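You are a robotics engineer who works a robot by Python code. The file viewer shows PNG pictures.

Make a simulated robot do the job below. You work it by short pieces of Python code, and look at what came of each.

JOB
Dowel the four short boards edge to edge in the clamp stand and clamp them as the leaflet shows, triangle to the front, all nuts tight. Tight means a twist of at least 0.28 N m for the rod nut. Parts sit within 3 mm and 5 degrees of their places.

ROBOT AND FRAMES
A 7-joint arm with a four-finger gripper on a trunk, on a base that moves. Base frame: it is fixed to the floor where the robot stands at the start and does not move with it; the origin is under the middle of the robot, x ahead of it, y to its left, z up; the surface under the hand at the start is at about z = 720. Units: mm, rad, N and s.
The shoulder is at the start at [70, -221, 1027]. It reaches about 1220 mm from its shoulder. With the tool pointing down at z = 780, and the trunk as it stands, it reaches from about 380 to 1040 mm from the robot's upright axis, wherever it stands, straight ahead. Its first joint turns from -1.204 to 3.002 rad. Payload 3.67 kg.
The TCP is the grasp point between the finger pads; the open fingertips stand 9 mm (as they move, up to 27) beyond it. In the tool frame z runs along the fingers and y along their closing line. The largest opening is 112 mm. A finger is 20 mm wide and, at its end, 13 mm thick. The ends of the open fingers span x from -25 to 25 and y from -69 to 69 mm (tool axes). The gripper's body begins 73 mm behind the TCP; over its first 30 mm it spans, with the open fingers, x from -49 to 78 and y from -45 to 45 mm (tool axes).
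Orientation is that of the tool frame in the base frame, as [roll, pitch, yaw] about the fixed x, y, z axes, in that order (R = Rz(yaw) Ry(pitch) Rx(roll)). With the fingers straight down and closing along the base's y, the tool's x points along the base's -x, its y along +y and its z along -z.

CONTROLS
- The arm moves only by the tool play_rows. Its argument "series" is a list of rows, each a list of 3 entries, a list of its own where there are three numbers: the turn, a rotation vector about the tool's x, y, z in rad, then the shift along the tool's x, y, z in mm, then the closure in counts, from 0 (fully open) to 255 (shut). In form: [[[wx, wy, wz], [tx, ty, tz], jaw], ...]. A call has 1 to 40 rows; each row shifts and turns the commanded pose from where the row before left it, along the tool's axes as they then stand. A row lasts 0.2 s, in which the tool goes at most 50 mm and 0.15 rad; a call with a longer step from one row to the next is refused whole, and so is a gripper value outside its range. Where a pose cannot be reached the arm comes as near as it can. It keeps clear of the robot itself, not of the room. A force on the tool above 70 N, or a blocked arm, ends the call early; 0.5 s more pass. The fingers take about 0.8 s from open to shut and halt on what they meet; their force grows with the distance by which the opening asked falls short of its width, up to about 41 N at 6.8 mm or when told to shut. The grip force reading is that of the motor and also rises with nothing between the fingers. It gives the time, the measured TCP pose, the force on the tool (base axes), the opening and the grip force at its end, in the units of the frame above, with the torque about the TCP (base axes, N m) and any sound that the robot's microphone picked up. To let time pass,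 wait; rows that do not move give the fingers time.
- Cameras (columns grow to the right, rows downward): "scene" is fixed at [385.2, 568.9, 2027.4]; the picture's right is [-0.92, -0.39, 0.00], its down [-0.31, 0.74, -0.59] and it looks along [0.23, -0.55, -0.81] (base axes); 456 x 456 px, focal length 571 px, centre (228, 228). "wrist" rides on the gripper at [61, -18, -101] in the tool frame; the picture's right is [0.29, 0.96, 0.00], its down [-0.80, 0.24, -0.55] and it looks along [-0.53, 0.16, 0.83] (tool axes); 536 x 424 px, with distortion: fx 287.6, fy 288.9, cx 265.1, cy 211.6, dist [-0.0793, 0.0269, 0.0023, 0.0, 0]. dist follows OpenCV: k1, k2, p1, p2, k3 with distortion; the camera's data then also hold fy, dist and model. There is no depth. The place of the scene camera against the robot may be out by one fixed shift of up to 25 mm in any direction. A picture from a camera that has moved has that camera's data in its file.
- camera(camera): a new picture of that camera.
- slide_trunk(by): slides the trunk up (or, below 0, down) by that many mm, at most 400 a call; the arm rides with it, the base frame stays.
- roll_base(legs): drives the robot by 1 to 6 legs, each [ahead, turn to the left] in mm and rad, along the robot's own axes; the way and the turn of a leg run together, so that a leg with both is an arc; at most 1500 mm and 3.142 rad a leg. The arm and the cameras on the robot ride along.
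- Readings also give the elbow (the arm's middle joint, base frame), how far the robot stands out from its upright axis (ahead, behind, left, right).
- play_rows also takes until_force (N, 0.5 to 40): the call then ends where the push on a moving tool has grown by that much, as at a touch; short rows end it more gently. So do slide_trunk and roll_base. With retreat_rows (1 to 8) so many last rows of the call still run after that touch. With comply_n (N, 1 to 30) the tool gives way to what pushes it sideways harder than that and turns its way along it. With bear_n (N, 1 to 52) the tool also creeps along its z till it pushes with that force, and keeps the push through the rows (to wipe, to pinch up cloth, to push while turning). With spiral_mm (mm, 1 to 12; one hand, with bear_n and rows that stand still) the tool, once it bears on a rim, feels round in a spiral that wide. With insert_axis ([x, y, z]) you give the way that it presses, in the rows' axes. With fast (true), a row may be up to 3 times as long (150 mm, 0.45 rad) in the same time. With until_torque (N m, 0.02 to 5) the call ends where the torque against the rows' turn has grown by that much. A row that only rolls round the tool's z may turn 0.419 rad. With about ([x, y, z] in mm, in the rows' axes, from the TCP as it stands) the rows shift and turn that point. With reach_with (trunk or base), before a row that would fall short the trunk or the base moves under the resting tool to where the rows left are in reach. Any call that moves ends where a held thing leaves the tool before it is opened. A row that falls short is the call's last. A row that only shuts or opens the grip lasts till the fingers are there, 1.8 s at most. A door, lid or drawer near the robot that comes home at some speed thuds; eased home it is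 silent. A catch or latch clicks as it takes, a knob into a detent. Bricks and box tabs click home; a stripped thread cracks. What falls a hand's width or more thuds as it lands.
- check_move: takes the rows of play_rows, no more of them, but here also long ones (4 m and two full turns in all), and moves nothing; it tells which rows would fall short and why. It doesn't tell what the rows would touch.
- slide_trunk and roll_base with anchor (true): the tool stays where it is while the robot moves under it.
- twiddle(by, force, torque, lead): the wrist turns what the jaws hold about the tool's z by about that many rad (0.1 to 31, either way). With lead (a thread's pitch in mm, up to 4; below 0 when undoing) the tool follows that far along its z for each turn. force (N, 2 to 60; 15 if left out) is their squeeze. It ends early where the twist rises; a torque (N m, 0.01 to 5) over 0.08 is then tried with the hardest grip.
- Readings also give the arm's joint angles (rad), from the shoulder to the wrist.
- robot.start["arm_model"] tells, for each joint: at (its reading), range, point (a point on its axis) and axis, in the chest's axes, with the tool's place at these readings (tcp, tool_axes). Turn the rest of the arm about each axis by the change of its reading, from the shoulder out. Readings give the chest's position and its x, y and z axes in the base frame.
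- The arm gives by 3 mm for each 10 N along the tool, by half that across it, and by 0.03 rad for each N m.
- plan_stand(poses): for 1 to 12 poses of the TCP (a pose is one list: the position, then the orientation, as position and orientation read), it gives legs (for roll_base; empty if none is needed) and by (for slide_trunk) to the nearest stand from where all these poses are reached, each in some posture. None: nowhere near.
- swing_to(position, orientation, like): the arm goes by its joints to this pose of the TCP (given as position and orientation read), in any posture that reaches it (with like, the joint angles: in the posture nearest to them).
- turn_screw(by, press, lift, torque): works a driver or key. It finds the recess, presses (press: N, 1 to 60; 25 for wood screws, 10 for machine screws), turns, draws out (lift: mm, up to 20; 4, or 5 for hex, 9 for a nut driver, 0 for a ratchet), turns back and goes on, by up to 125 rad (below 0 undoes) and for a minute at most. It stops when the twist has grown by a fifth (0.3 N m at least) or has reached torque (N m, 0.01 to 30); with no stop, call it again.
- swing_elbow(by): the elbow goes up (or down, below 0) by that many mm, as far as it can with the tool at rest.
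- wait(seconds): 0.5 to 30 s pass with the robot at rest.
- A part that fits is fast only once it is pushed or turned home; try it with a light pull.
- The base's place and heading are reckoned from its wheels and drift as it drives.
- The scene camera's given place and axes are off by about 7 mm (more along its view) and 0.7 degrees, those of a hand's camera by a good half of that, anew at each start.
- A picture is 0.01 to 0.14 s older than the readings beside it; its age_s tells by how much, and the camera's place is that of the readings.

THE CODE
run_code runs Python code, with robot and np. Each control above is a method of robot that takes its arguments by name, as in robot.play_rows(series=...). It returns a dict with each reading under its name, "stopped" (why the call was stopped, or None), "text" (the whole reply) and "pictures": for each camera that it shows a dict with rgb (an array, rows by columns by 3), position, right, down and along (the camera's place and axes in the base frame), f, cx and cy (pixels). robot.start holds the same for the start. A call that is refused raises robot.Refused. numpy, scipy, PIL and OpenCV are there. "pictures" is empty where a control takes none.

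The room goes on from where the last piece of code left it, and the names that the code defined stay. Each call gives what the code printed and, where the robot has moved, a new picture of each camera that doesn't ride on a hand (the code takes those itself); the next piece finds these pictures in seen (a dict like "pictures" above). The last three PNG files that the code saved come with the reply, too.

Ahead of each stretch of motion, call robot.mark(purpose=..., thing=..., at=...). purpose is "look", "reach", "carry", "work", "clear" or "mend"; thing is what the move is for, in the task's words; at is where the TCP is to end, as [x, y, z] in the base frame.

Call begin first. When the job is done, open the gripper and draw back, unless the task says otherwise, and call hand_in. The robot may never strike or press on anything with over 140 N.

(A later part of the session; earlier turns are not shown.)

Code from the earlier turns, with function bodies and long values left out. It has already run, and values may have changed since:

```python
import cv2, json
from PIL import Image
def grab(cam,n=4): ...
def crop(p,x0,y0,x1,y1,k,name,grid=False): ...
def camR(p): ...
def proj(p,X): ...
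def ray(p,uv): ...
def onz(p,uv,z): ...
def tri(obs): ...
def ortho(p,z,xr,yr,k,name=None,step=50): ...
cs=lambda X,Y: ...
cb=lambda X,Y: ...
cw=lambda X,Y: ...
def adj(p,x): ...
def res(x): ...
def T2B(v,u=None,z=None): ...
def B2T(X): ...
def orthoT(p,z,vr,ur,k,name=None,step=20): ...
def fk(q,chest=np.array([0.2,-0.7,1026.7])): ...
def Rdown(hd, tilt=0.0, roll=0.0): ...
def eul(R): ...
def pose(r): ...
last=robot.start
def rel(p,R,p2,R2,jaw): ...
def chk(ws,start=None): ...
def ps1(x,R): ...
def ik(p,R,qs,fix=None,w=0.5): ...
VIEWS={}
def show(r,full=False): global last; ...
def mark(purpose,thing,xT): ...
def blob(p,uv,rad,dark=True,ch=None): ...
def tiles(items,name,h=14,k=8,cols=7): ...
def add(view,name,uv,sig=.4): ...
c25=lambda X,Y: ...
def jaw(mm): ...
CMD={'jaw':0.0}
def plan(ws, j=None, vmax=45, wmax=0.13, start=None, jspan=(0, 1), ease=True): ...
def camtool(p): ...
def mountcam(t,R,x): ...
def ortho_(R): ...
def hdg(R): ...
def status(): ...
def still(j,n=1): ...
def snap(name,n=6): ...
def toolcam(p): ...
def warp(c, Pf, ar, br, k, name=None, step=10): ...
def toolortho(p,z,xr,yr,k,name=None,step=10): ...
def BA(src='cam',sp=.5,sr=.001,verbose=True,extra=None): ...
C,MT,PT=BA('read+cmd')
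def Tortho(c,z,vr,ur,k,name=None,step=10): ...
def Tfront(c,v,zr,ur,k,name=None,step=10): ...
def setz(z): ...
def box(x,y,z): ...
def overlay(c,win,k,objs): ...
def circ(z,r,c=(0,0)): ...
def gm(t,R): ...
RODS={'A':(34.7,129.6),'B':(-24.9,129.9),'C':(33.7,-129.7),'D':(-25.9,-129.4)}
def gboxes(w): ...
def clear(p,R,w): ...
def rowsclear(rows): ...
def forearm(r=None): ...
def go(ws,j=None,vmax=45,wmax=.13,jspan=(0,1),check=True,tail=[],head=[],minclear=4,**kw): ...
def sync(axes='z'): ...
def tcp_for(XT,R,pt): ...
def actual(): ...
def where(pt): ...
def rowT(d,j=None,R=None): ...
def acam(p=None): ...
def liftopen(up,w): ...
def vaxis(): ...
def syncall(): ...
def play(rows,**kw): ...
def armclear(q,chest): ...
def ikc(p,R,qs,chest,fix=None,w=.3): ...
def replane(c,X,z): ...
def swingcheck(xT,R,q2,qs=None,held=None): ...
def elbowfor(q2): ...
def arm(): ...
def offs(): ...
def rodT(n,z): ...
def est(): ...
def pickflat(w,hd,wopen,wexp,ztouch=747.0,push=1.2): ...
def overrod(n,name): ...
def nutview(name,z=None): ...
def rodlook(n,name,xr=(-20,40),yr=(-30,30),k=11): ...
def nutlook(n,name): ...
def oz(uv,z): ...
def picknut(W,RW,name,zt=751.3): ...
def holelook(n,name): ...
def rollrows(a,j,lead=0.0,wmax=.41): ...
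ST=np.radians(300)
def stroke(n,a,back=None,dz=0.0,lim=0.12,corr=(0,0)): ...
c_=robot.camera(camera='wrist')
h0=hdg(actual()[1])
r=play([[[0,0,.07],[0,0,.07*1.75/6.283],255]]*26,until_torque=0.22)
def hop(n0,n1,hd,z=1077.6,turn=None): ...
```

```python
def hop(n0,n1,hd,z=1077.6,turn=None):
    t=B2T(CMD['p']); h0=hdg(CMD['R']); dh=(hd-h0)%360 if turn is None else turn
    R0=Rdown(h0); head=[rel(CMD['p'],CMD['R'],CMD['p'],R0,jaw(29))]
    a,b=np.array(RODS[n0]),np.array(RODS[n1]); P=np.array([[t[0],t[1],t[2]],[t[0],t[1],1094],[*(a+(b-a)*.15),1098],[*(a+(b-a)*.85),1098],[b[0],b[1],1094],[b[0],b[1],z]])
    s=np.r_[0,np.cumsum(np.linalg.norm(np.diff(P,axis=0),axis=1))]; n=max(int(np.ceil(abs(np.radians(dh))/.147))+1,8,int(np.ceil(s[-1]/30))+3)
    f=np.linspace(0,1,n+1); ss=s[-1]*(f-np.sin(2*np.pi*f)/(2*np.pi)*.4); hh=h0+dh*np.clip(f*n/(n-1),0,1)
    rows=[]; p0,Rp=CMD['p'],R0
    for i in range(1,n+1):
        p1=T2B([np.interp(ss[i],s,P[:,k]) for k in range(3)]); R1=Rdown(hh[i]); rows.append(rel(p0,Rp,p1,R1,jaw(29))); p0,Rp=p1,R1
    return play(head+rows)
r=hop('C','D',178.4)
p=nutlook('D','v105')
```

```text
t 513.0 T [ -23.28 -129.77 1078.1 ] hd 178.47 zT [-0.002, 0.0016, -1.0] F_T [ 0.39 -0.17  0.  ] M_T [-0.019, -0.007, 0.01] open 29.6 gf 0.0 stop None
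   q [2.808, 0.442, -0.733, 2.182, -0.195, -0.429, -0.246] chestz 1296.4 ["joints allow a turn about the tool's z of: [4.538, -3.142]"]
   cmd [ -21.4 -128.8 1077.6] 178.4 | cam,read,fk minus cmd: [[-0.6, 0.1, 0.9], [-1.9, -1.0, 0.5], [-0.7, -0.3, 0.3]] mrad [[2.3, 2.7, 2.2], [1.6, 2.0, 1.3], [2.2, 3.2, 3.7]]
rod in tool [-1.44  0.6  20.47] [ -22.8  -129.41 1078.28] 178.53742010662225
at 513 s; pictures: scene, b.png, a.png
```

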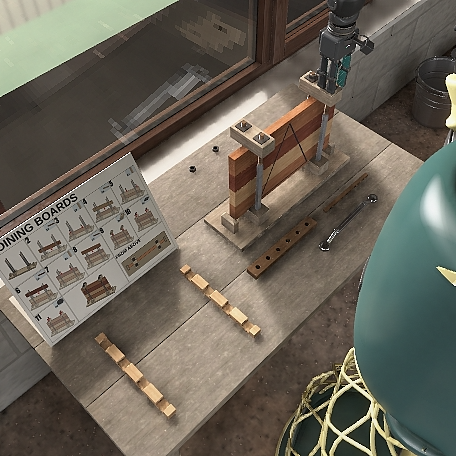

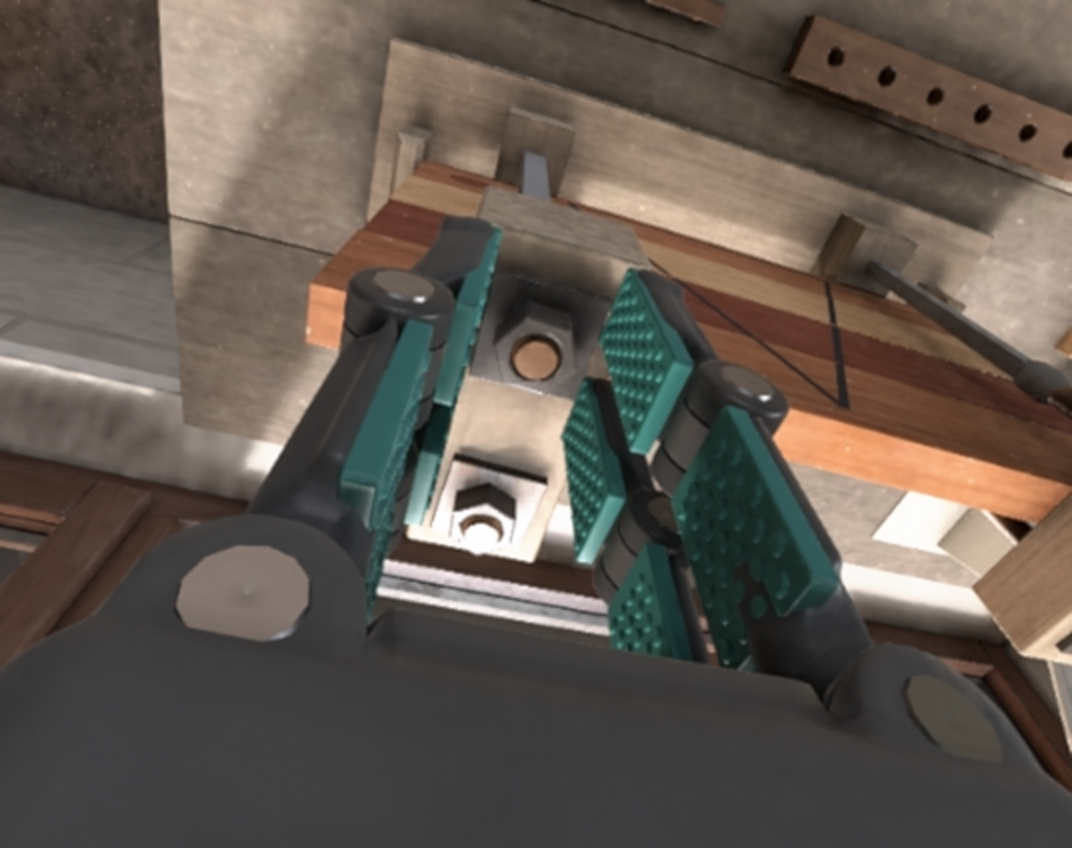

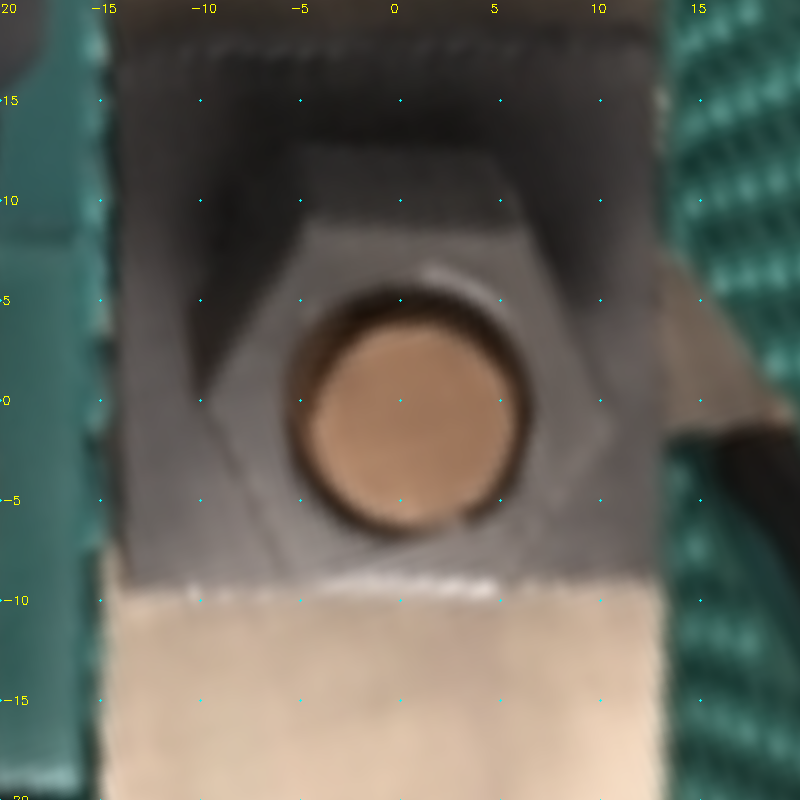

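```python
mark('work','rod nut',(RODS['D'][0],RODS['D'][1],1077))
r=play([[[0,0,.02],[-0.7,0.4,0.3],jaw(21)]]+still(255)); print(r['moment'],r['force'])
def tighten(n,name,lim=0.42,rows=36,w=.09):
    h0=hdg(actual()[1]); print('baseline',last['moment'][2])
    r=play([[[0,0,w],[0,0,w*1.75/6.283],255]]*rows,until_torque=lim)
    print('turned',np.radians((h0-hdg(actual()[1]))%360),r['moment'],r['force'])
    if r['stopped']: syncall()
    return nutlook(n,name)
p=tighten('D','v106')
```

```text
t 513.6 T [ -22.41 -129.53 1077.6 ] hd 177.56 zT [-0.0018, 0.0047, -1.0] F_T [0.9  3.38 0.3 ] M_T [0.052, -0.022, -0.04] open 16.0 gf 41.0 stop None
   q [2.806, 0.442, -0.733, 2.18, -0.185, -0.429, -0.236] chestz 1296.3 ["joints allow a turn about the tool's z of: [4.538, -3.142]"]
   cmd [ -20.69 -128.42 1077.3 ] 177.25 | cam,read,fk minus cmd: [[-0.6, 0.6, 1.3], [-1.7, -1.1, 0.3], [-0.3, -0.6, 0.1]] mrad [[2.7, 0.7, 3.8], [4.7, 1.8, 5.3], [4.7, 2.3, 4.5]]
[0.04, -0.04, -0.04] [2.1, 2.8, 0.3]
baseline -0.04
t 522.2 T [ -20.26 -129.52 1077.  ] hd 355.07 zT [-0.0036, 0.0049, -1.0] F_T [-1.86  0.87  0.1 ] M_T [0.006, 0.013, -0.07] open 16.4 gf 41.4 stop stopped in row 36: the torque grew by the amount asked; the commanded pose is now the measured one
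   q [2.335, 0.044, -0.997, 2.176, 1.056, -0.747, 1.859] chestz 1295.9 ["joints allow a turn about the tool's z of: [1.222, -6.283]", 'stopped in row 36: the torque grew by the amount asked; the commanded pose is now the measured one']
   cmd [ -20.69 -128.42 1076.4 ] 351.62 | cam,read,fk minus cmd: [[0.8, -0.0, 1.2], [0.4, -1.1, 0.6], [1.2, -1.2, 0.9]] mrad [[4.1, 3.1, 59.2], [5.0, 3.4, 60.3], [3.8, 2.8, 60.2]]
turned 3.1846198429605206 [0.01, 0.01, -0.07] [-1.4, 1.5, 0.1]
rod in tool [-1.21 -0.4  19.59] [ -20.17 -129.39 1077.39] 355.04802667689484
at 522 s; pictures: scene, b.png, a.png
```

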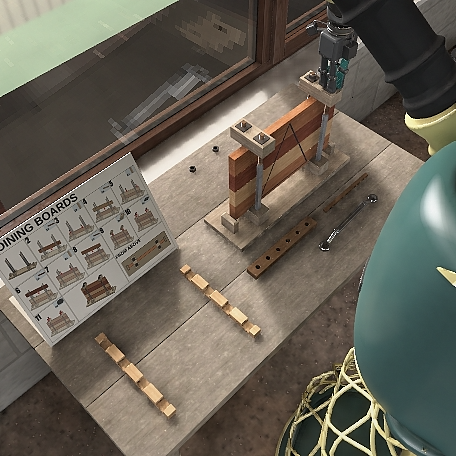

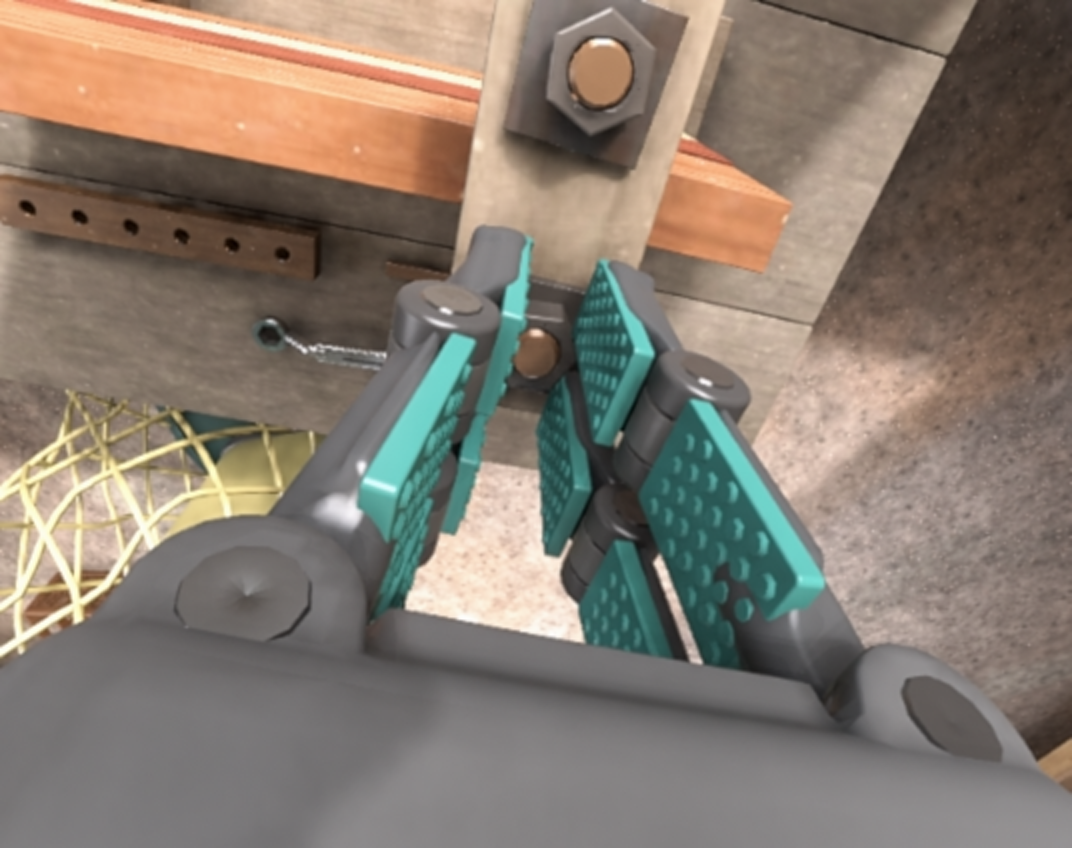

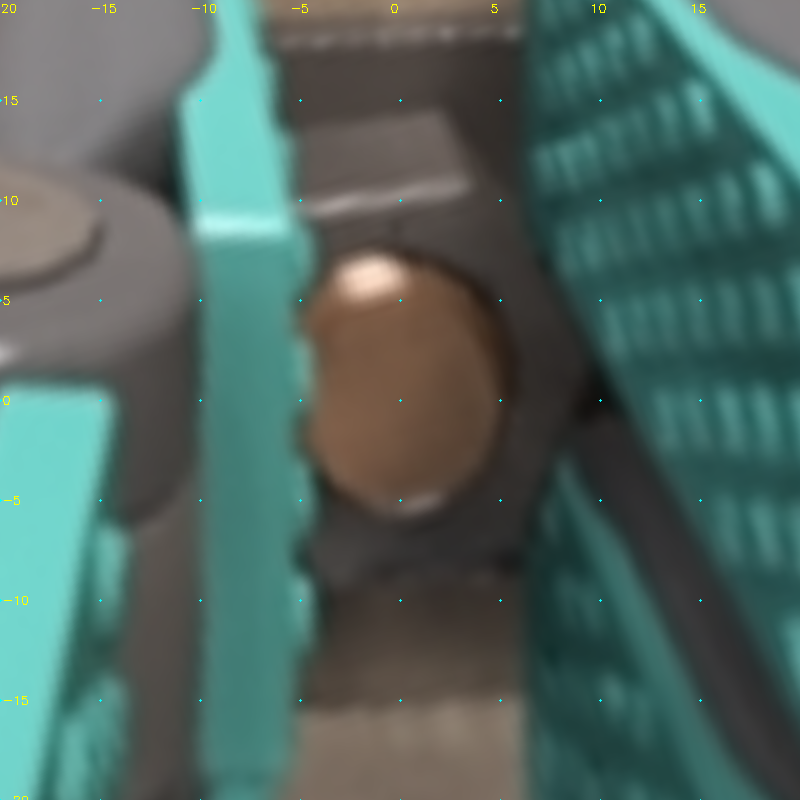

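```python
p=tighten('D','v107',lim=0.52,rows=10,w=.06)
ims=[]
for k in('v106','v107'):
    q=VIEWS[k]; g=(255*(q['rgb']/255.)**.6).astype(np.uint8); cam=dict(mountcam(*q['act'],MT),rgb=g); ims.append(Tortho(cam,1055.5,(-40,55),(-150,-108),11,None,5))
Image.fromarray(np.hstack(ims)).save('c.png')
```

```text
baseline -0.07
t 524.9 T [ -20.35 -129.56 1077.1 ] hd 341.26 zT [-0.0033, 0.006, -1.0] F_T [-1.88  1.72  0.5 ] M_T [-0.026, 0.065, 0.05] open 17.0 gf 41.2 stop stopped in row 5: the torque grew by the amount asked; the commanded pose is now the measured one
   q [2.3, 0.023, -1.023, 2.176, 1.098, -0.789, 2.066] chestz 1295.9 ["joints allow a turn about the tool's z of: [1.047, -6.283]", 'stopped in row 5: the torque grew by the amount asked; the commanded pose is now the measured one']
   cmd [ -20.17 -129.39 1077.22] 320.67 | cam,read,fk minus cmd: [[-0.6, 0.3, 0.3], [-0.2, -0.2, -0.1], [0.3, -0.6, 0.4]] mrad [[4.9, -1.6, 357.9], [2.9, -1.8, 359.4], [2.9, -2.3, 360.6]]
turned 0.24068916592342088 [0.0, 0.07, 0.05] [-1.1, 2.3, 0.5]
rod in tool [-0.99 -0.5  19.69] [ -20.56 -129.72 1077.48] 341.2575532949588
at 525 s; pictures: scene, b.png, a.png, c.png
```

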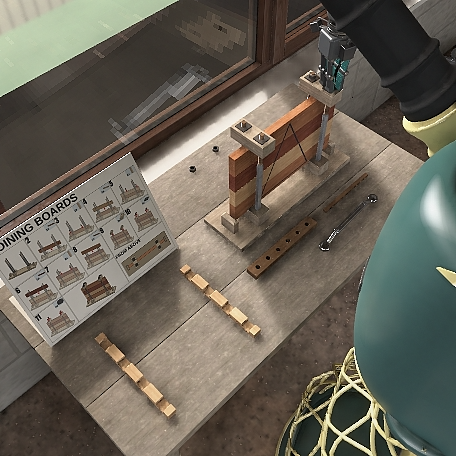

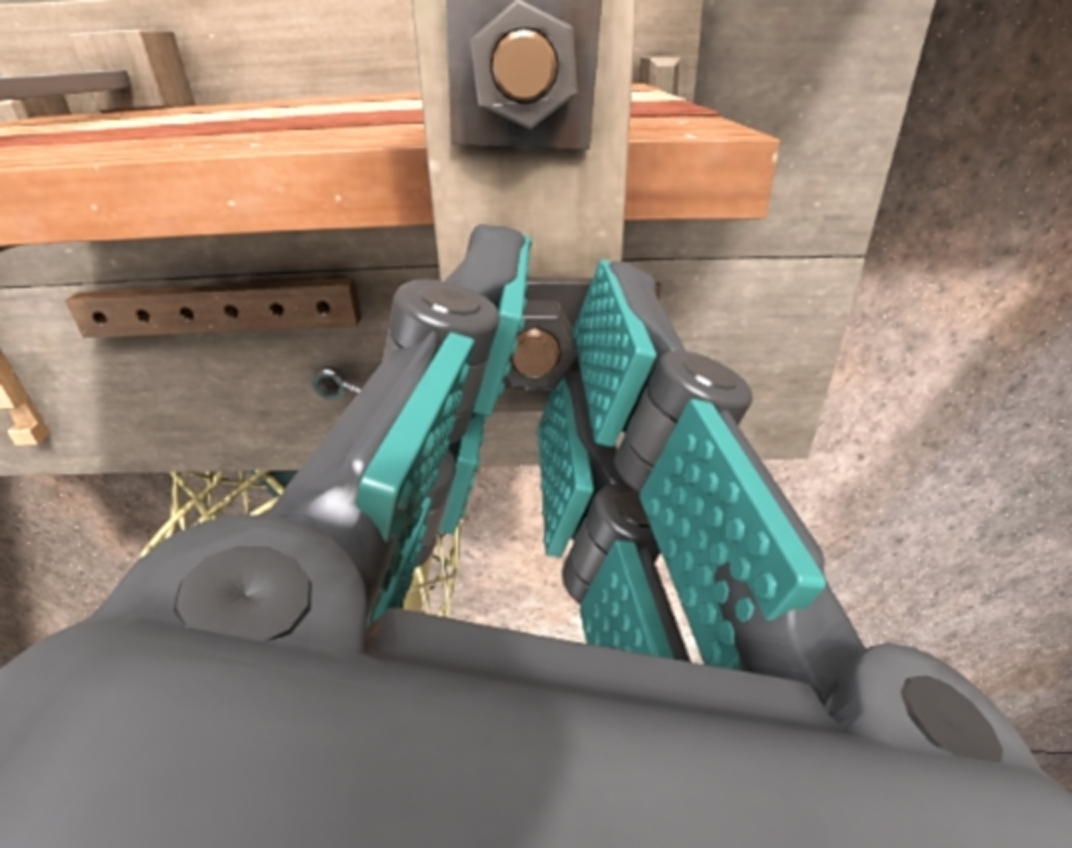

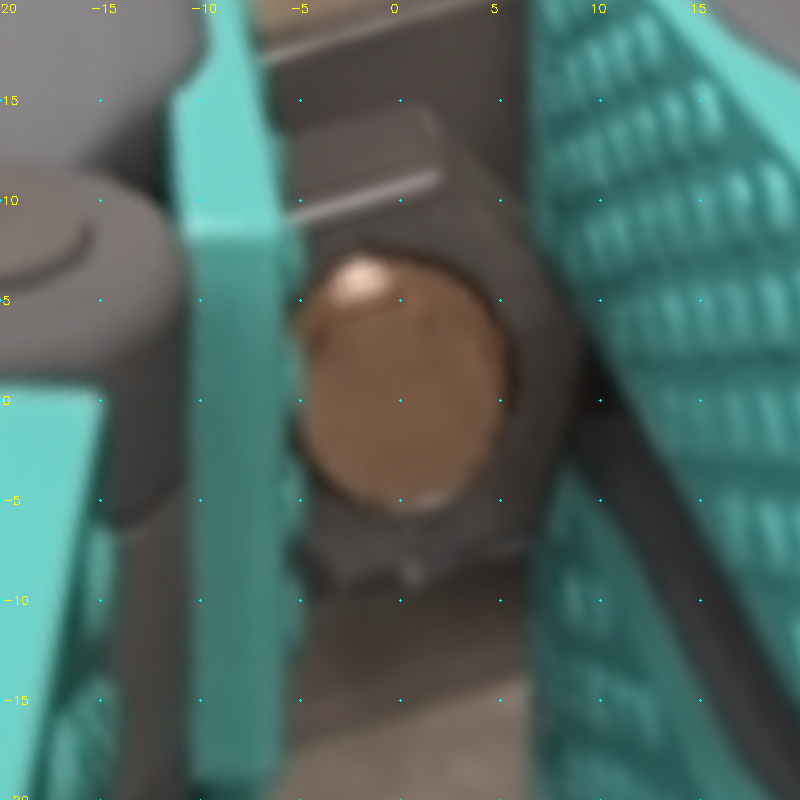

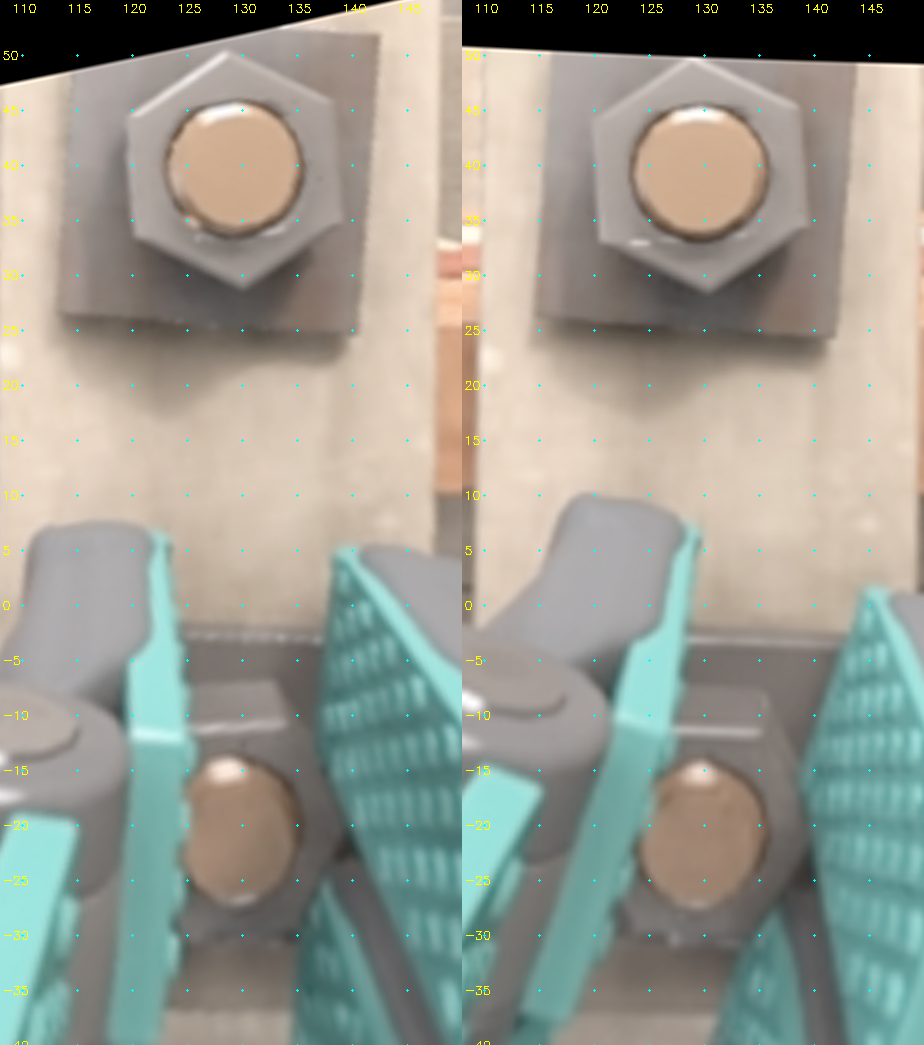

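```python
def edgefit(cam,z,P0,P1,half=1.8,n=24,sign=0):
    # fits a straight edge near the T-segment P0-P1 on plane z; returns its heading (deg) and mid point
    P0,P1=np.array(P0,float),np.array(P1,float); d=(P1-P0)/np.linalg.norm(P1-P0); nn=np.array([-d[1],d[0]]); g=cam['rgb'].astype(np.float32).mean(2); out=[]
    ts=np.linspace(0,np.linalg.norm(P1-P0),n); ss=np.arange(-half,half+.01,.05)
    for t in ts:
        X=P0+d*t+ss[:,None]*nn; uv=proj(cam,T2B(np.c_[X,np.full(len(ss),z)])).astype(np.float32)
        v=cv2.remap(g,uv[:,0][None],uv[:,1][None],cv2.INTER_CUBIC)[0]; gr=np.convolve(np.gradient(v),np.hanning(13),'same'); gr=np.abs(gr) if sign==0 else gr*sign
        gr[:6]=0; gr[-6:]=0; out.append(ss[np.argmax(gr)])
    out=np.array(out); ok=np.ones(n,bool)
    for it in range(3):
        c=np.polyfit(ts[ok],out[ok],1); e=out-np.polyval(c,ts); ok=np.abs(e)<max(2*e[ok].std(),.06)
    return round(float(np.degrees(np.arctan2(d[1],d[0])+np.arctan(c[0]))),2),np.round(P0+d*ts.mean()+nn*np.polyval(c,ts.mean()),2),round(float(e[ok].std()),3)
q=snap('v107b',16); q['act']=VIEWS['v107']['act']
for k in('v106','v107b'):
    q=VIEWS[k]; cam=dict(mountcam(*q['act'],MT),rgb=q['rgb']); print(k)
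    print(' washer C near edge',edgefit(cam,1046,(25.6,-115),(23.6,-141)))
    print(' washer C left',edgefit(cam,1046,(27,-113.3),(47,-114.9)))
    print(' washer C right',edgefit(cam,1046,(25,-142.7),(47,-144.4)))
    print(' caul left',edgefit(cam,1042,(8,-106.7),(48,-106.7),2.5))
    print(' caul right',edgefit(cam,1042,(8,-151.6),(48,-151.6),2.5))
    print(' board back edge',edgefit(cam,1007,(23.5,-80),(23.5,20),4))
g=(255*(q['rgb']/255.)**.7).astype(np.uint8); Tortho(dict(cam,rgb=g),1046,(-10,60),(-165,-95),13,'a.png',5);
```

```text
v106
 washer C near edge (-94.32, array([  24.16, -127.97]), 0.538)
 washer C left (-1.85, array([  37.07, -113.22]), 0.204)
 washer C right (-4.36, array([  36.01, -143.36]), 0.043)
 caul left (-1.55, array([  28.  , -106.92]), 0.068)
 caul right (-0.79, array([  28.  , -151.06]), 0.047)
 board back edge (89.37, array([ 26.24, -30.  ]), 0.052)
v107b
 washer C near edge (-94.22, array([  24.03, -127.96]), 0.116)
 washer C left (-3.87, array([  37.02, -113.86]), 0.036)
 washer C right (-3.99, array([  35.98, -143.77]), 0.035)
 caul left (-1.81, array([  28.  , -107.36]), 0.083)
 caul right (-0.56, array([  28. , -151.4]), 0.077)
 board back edge (89.32, array([ 26.22, -30.  ]), 0.041)
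at 525 s; pictures: a.png
```

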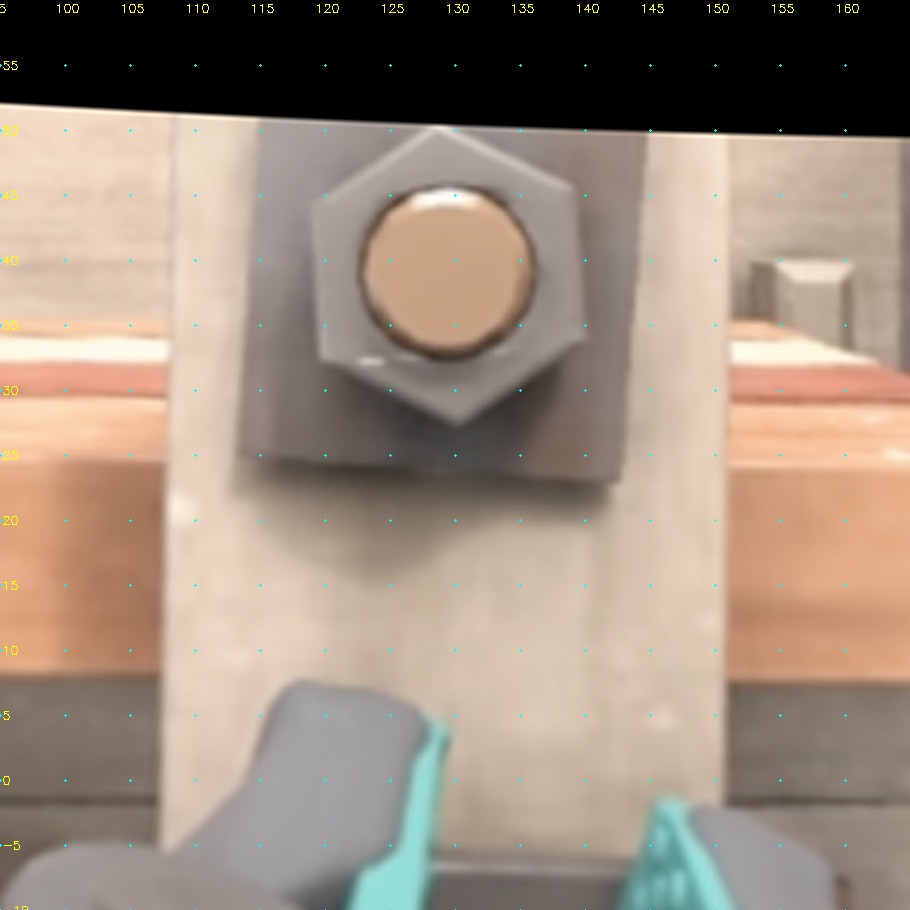

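```python
s=grab('scene',30)
crop(s,0,230,190,350,7,'a.png')
print([(k,np.round(B2T(v['tcp'])).tolist(),round(hdg(v['R']))) for k,v in VIEWS.items() if 'tcp' in v and v['rgb'].shape[:2]==(424,536)][:14])
import os; print([f for f in os.listdir('.') if f.endswith('.png')])
```

```text
[('v1', [-160.0, 301.0, 1020.0], 270), ('v0', [-103.0, 49.0, 1206.0], 202), ('v2', [-174.0, 470.0, 903.0], 270), ('v3', [-168.0, 530.0, 782.0], 270), ('g1', [-169.0, 530.0, 783.0], 270), ('v4', [-84.0, 59.0, 1116.0], 270), ('v5', [3.0, -1.0, 851.0], 270), ('v6', [5.0, 1.0, 822.0], 270), ('v7', [4.0, 2.0, 876.0], 270), ('v8', [-138.0, 266.0, 818.0], 90), ('v9', [-139.0, 264.0, 774.0], 90), ('v10', [-139.0, 264.0, 774.0], 90), ('v11', [-68.0, 224.0, 880.0], 90), ('v12', [-4.0, 235.0, 898.0], 90)]
['boards.png', 't.png', 'stand.png', 'leaf.png', 'a.png', 'c.png', 's.png', 'w.png', 'ow.png', 'o.png', 'b.png']
at 525 s; pictures: a.png
```

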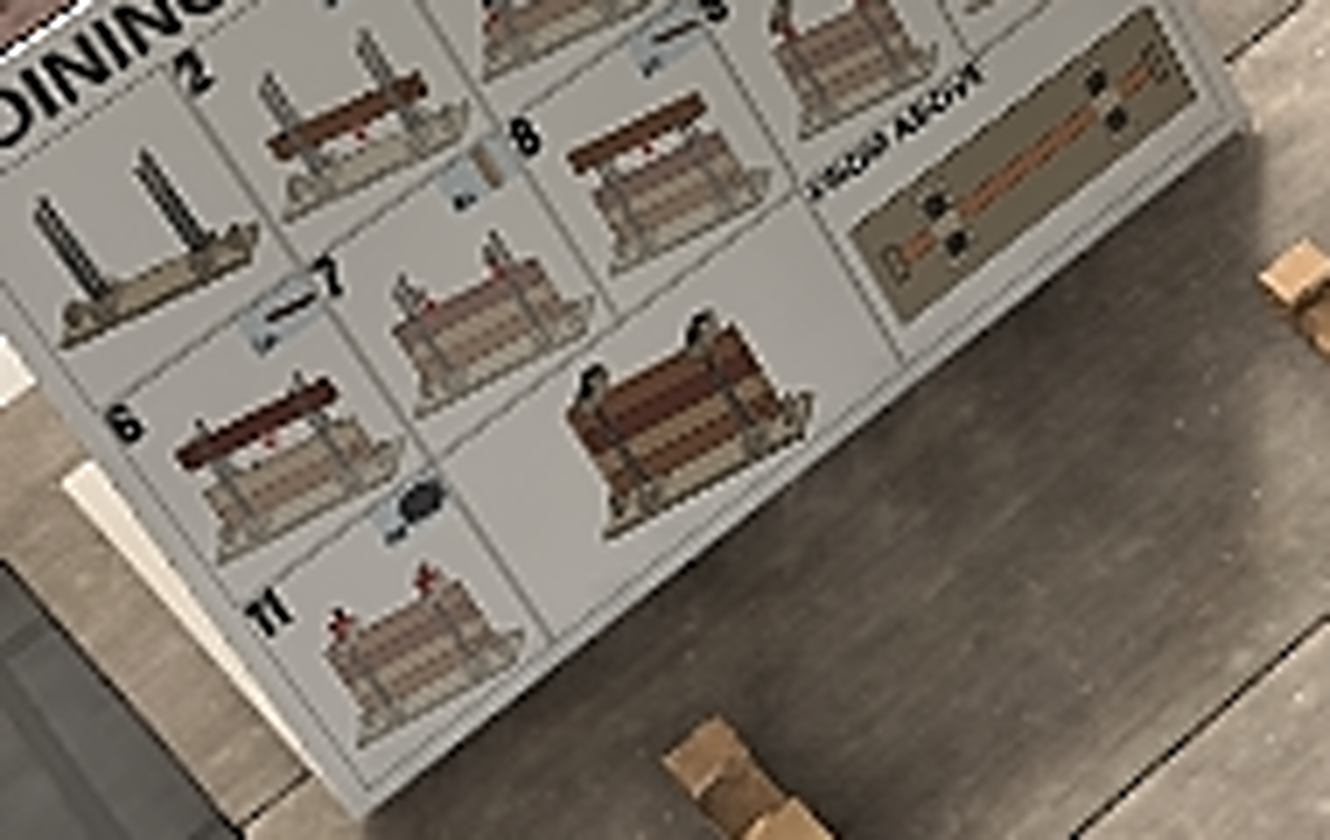

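```python
ims=[]
for k in('v101','v102','v103','v104','v105'):
    q=VIEWS[k]; g=(255*(q['rgb']/255.)**.5).astype(np.uint8); cam=dict(mountcam(*q['act'],MT),rgb=g); ims.append(Tortho(cam,1046,(15,65),(-153,-105),9.5,None,5))
q=VIEWS['v107b']; g=(255*(q['rgb']/255.)**.5).astype(np.uint8); cam=dict(mountcam(*q['act'],MT),rgb=g); ims.append(Tortho(cam,1046,(15,65),(-153,-105),9.5,None,5))
Image.fromarray(np.vstack([np.hstack(ims[:3]),np.hstack(ims[3:])])).save('a.png')
```

```text
at 525 s; pictures: a.png
```

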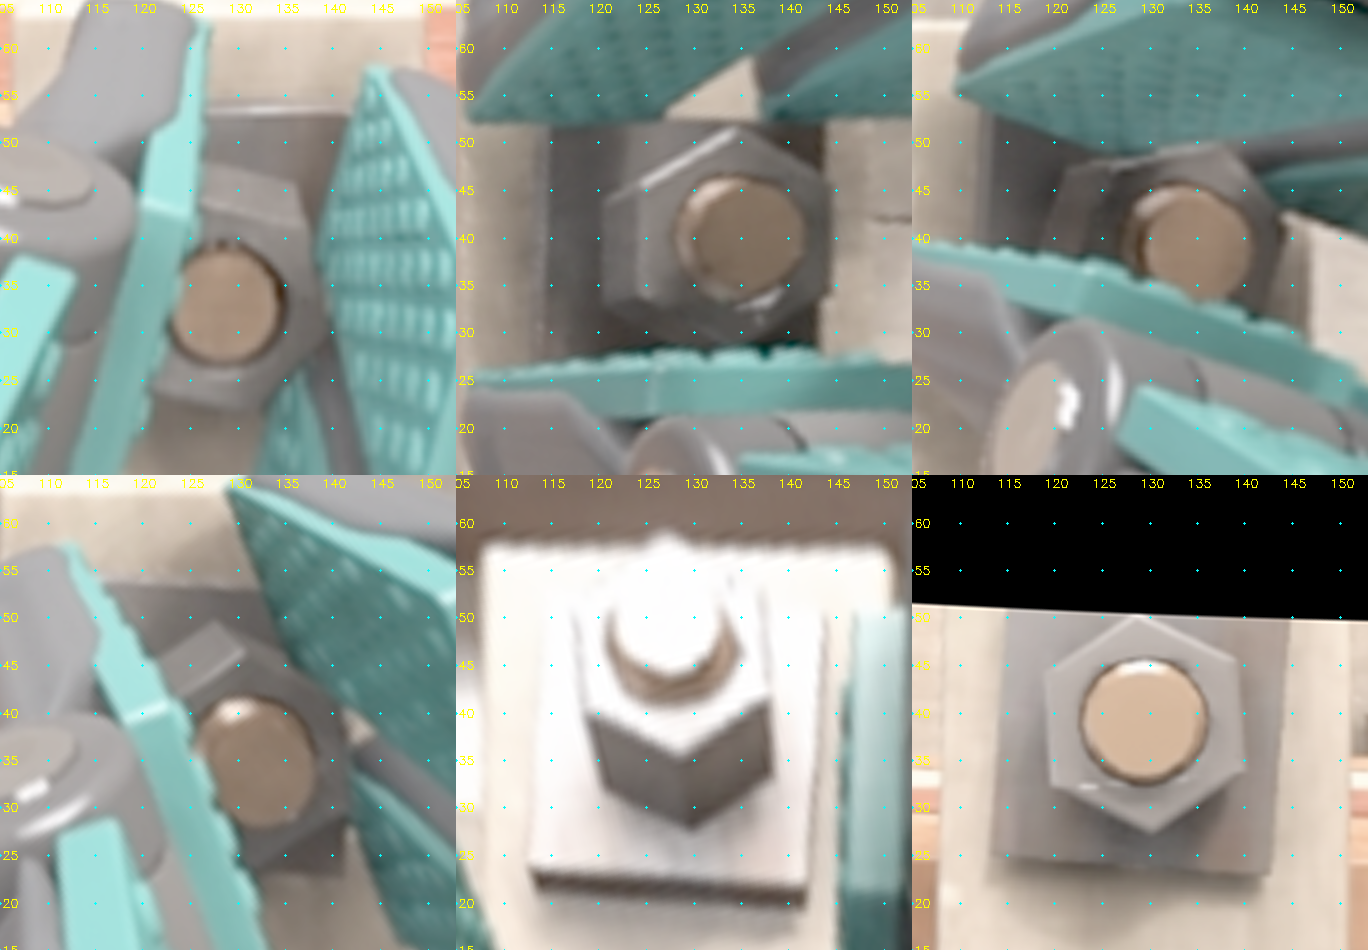

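```python
mark('clear','rod nut',(-21,-129,1102))
t=B2T(CMD['p']); h0=hdg(CMD['R'])
play([rel(CMD['p'],CMD['R'],CMD['p'],Rdown(h0),jaw(29))])
W=np.array([262.8,17.3]); RW=Rdown(165)
mark('reach','rod nut',(W[0],W[1],751))
r=go([((t[0],t[1],1100),Rdown(h0+8)),((t[0]+40,t[1]+25,1110),Rdown(20)),((170,-20,1085),Rdown(75)),((W[0]-5,W[1]-3,960),Rdown(125)),((W[0],W[1],815),RW)],j=jaw(32),jspan=(.3,1),vmax=44,wmax=.148,minclear=-99)
print(arm(),where((0,0,0)))
p=snap('v108'); m,R=actual(); zt=(R.T@(T2B((W[0],W[1],730))-m)); print(zt)
toolortho(p,zt[2],(-20,20),(-20,20),18,'b.png',5);
```

```text
t 525.7 T [ -20.37 -129.78 1077.2 ] hd 341.38 zT [0.0034, 0.0006, -1.0] F_T [0.  0.  0.8] M_T [-0.024, -0.021, 0.02] open 28.6 gf 0.1 stop None
   q [2.304, 0.021, -1.021, 2.182, 1.105, -0.778, 2.061] chestz 1295.9 ["joints allow a turn about the tool's z of: [1.047, -6.283]"]
   cmd [ -20.56 -129.72 1077.48] 341.26 | cam,read,fk minus cmd: [[1.0, 1.4, -0.2], [0.2, -0.1, -0.3], [0.2, -0.2, 0.2]] mrad [[1.5, -3.0, 1.1], [0.5, -3.4, 2.1], [-0.2, -3.1, 0.3]]
rows 23 rod clearance (-6.0, 'tip', 0)
t 530.8 T [262.33  17.55 814.4 ] hd 165.07 zT [-0.0014, -0.0013, -1.0] F_T [0.63 0.58 1.1 ] M_T [-0.03, -0.034, -0.03] open 31.1 gf 0.0 stop None
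   q [1.95, 0.41, -0.236, 1.414, 0.15, -0.51, 0.047] chestz 1295.7 ["joints allow a turn about the tool's z of: [3.491, -3.84]"]
   cmd [262.8  17.3 815. ] 165.0 | cam,read,fk minus cmd: [[0.7, 0.9, -0.4], [-0.5, 0.2, -0.6], [1.2, 0.8, -0.1]] mrad [[-0.2, 1.8, 1.1], [-1.3, 1.4, 1.2], [-0.5, 1.2, 2.3]]
   forearm clearance 148.0
144.9 [262.92  17.76 814.73]
[-0.11 -0.38 84.73]
at 531 s; pictures: scene, b.png
```

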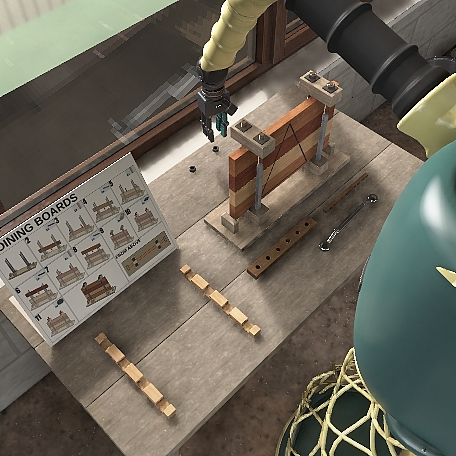

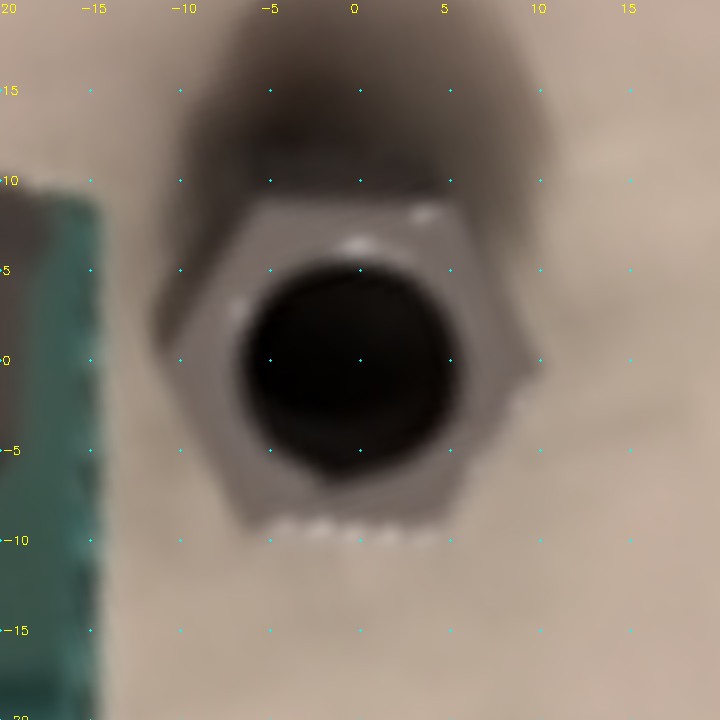

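```python
W=where((-0.5,-0.5,84.7))[:2]; print(W)
p=picknut(W,Rdown(164),'v109')
```

```text
[263.15  17.09]
rows 5 rod clearance (155.6, 'cam', 0)
t 532.3 T [262.5   16.86 752.4 ] hd 164.27 zT [0.0019, -0.0043, -1.0] F_T [ 0.41  0.06 -0.5 ] M_T [0.043, 0.028, 0.01] open 30.8 gf 0.0 stop None
   q [1.834, 0.421, -0.194, 1.344, 0.166, -0.473, 0.056] chestz 1295.7 ["joints allow a turn about the tool's z of: [3.491, -3.84]"]
   cmd [263.08  16.81 751.46] 164.0 | cam,read,fk minus cmd: [[-0.9, 1.5, 0.5], [-0.6, 0.0, 0.9], [-1.3, 0.6, -0.2]] mrad [[-4.0, -1.0, 3.5], [-4.3, -1.9, 4.6], [-6.4, 1.0, 3.9]]
   forearm clearance 118.2
nut in tool [-1.15  0.2  22.06] arm 116.4
t 533.3 T [264.23  16.05 751.2 ] hd 164.38 zT [-0.0005, -0.0057, -1.0] F_T [-0.09 -0.04 -0.6 ] M_T [0.004, -0.009, 0.02] open 16.1 gf 40.3 stop None
   q [1.831, 0.421, -0.192, 1.335, 0.166, -0.478, 0.056] chestz 1295.7 ["joints allow a turn about the tool's z of: [3.491, -3.84]"]
   cmd [263.66  16.75 751.08] 164.0 | cam,read,fk minus cmd: [[1.7, 2.2, -0.1], [0.6, -0.7, 0.1], [1.4, 1.4, 0.3]] mrad [[-4.5, 0.3, 2.9], [-5.7, 0.6, 6.6], [-5.0, -0.4, 5.1]]
nut top in tool [ 1.31 -0.58 20.81]
at 533 s; pictures: scene, b.png
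```

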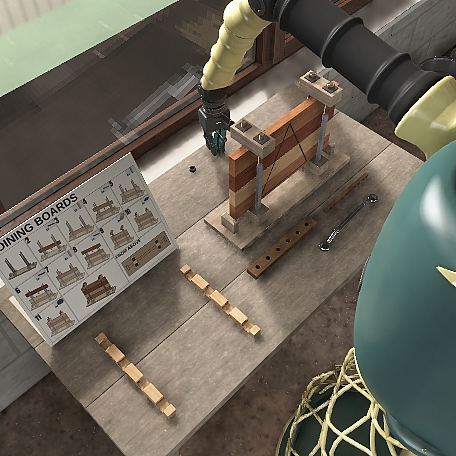

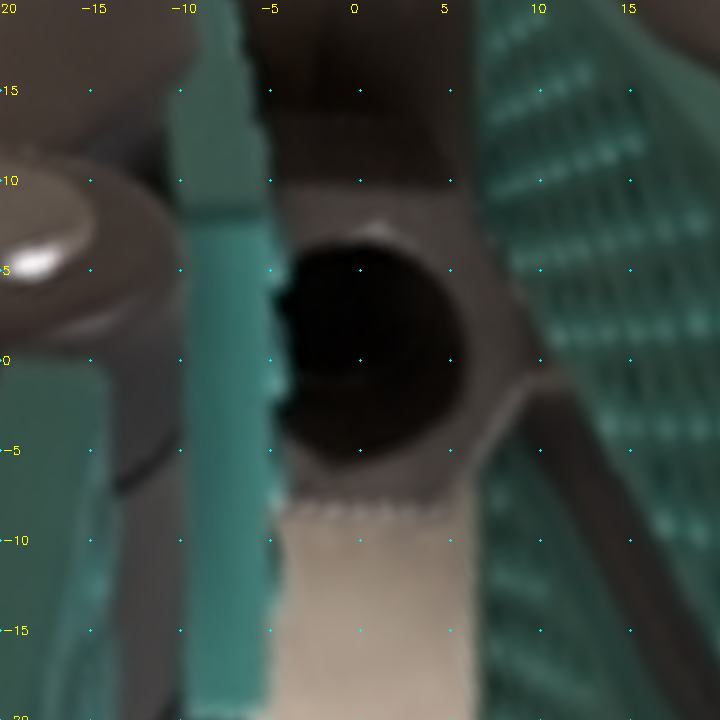

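```python
NB=(0.0,-0.1,31.7); RS=Rdown(250)
tB=tcp_for(rodT('B',1057.8+6.5),RS,NB)
mark('carry','rod nut',tcp_for(rodT('B',1055),RS,NB))
t=B2T(CMD['p'])
r=go([((t[0],t[1],800),CMD['R']),((t[0]-25,t[1]+12,980),Rdown(188)),((140,65,1108),Rdown(216)),((tB[0]+28,tB[1]-12,1114),Rdown(243)),((tB[0]+3,tB[1]-1,1108),Rdown(249)),(tB,RS)],vmax=42,wmax=.145,minclear=-99)
p=holelook('B','v110')
print(robot.check_move(series=rollrows(np.radians(265),255,1.75)+rollrows(-ST,255))['text'])
```

```text
rows 15 rod clearance (5.0, 'tip', 14)
t 536.8 T [ -21.92  129.52 1093.7 ] hd 249.93 zT [0.0018, 0.0004, -1.0] F_T [-0.75  0.78 -0.1 ] M_T [0.041, 0.006, 0.02] open 16.1 gf 41.0 stop None
   q [2.747, 0.288, -0.213, 2.304, -0.443, -0.417, -0.742] chestz 1297.3 ["joints allow a turn about the tool's z of: [3.142, -2.967]"]
   cmd [ -21.29  130.63 1096.  ] 250.0 | cam,read,fk minus cmd: [[0.5, -2.2, -1.3], [-0.6, -1.1, -2.3], [-2.0, -2.4, -0.7]] mrad [[1.6, -1.3, -2.0], [0.4, -1.8, -1.2], [2.1, -2.7, 0.0]]
   forearm clearance 209.2
rod in tool [-2.09 -0.28 36.8 ]
every row is in reach
at 537 s; pictures: scene, a.png, b.png
```

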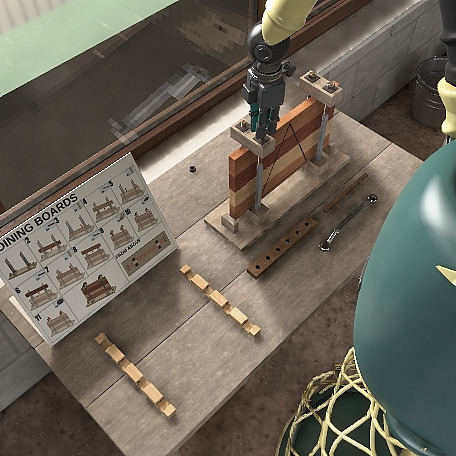

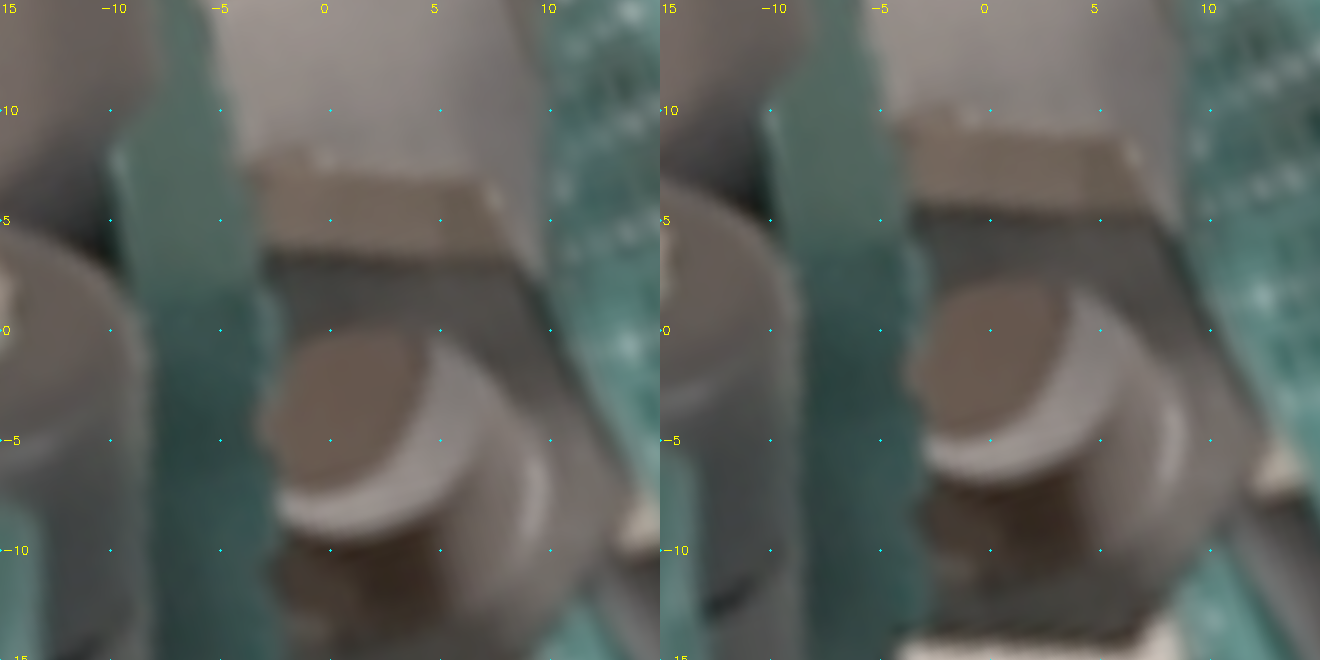

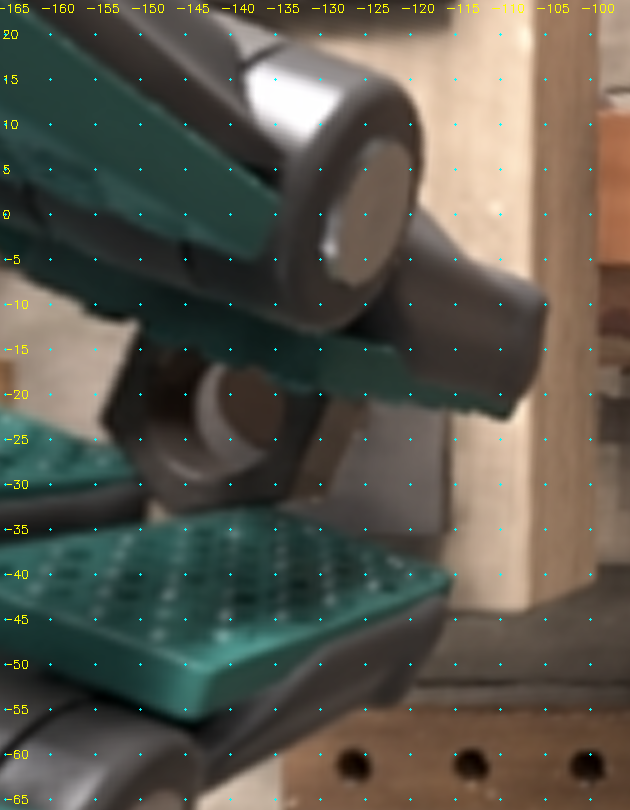

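```python
r=play([[[0,0,0],[-1.0,-0.5,2.2],255]])
p=holelook('B','v111')
```

```text
t 537.4 T [ -21.66  131.57 1093.7 ] hd 249.93 zT [0.0037, -0.0003, -1.0] F_T [-0.35 -0.47  0.4 ] M_T [0.002, -0.032, 0.02] open 16.1 gf 40.5 stop None
   q [2.74, 0.284, -0.209, 2.302, -0.442, -0.414, -0.738] chestz 1296.7 ["joints allow a turn about the tool's z of: [3.142, -2.967]"]
   cmd [ -20.48  131.4  1093.8 ] 250.0 | cam,read,fk minus cmd: [[-1.5, 0.8, -0.3], [-1.2, 0.2, -0.1], [-2.4, 0.3, -0.5]] mrad [[1.1, -3.7, -0.3], [-0.3, -3.7, -1.2], [-0.6, -3.2, 0.1]]
rod in tool [ 0.64 -1.34 35.83]
at 537 s; pictures: scene, a.png, b.png
```

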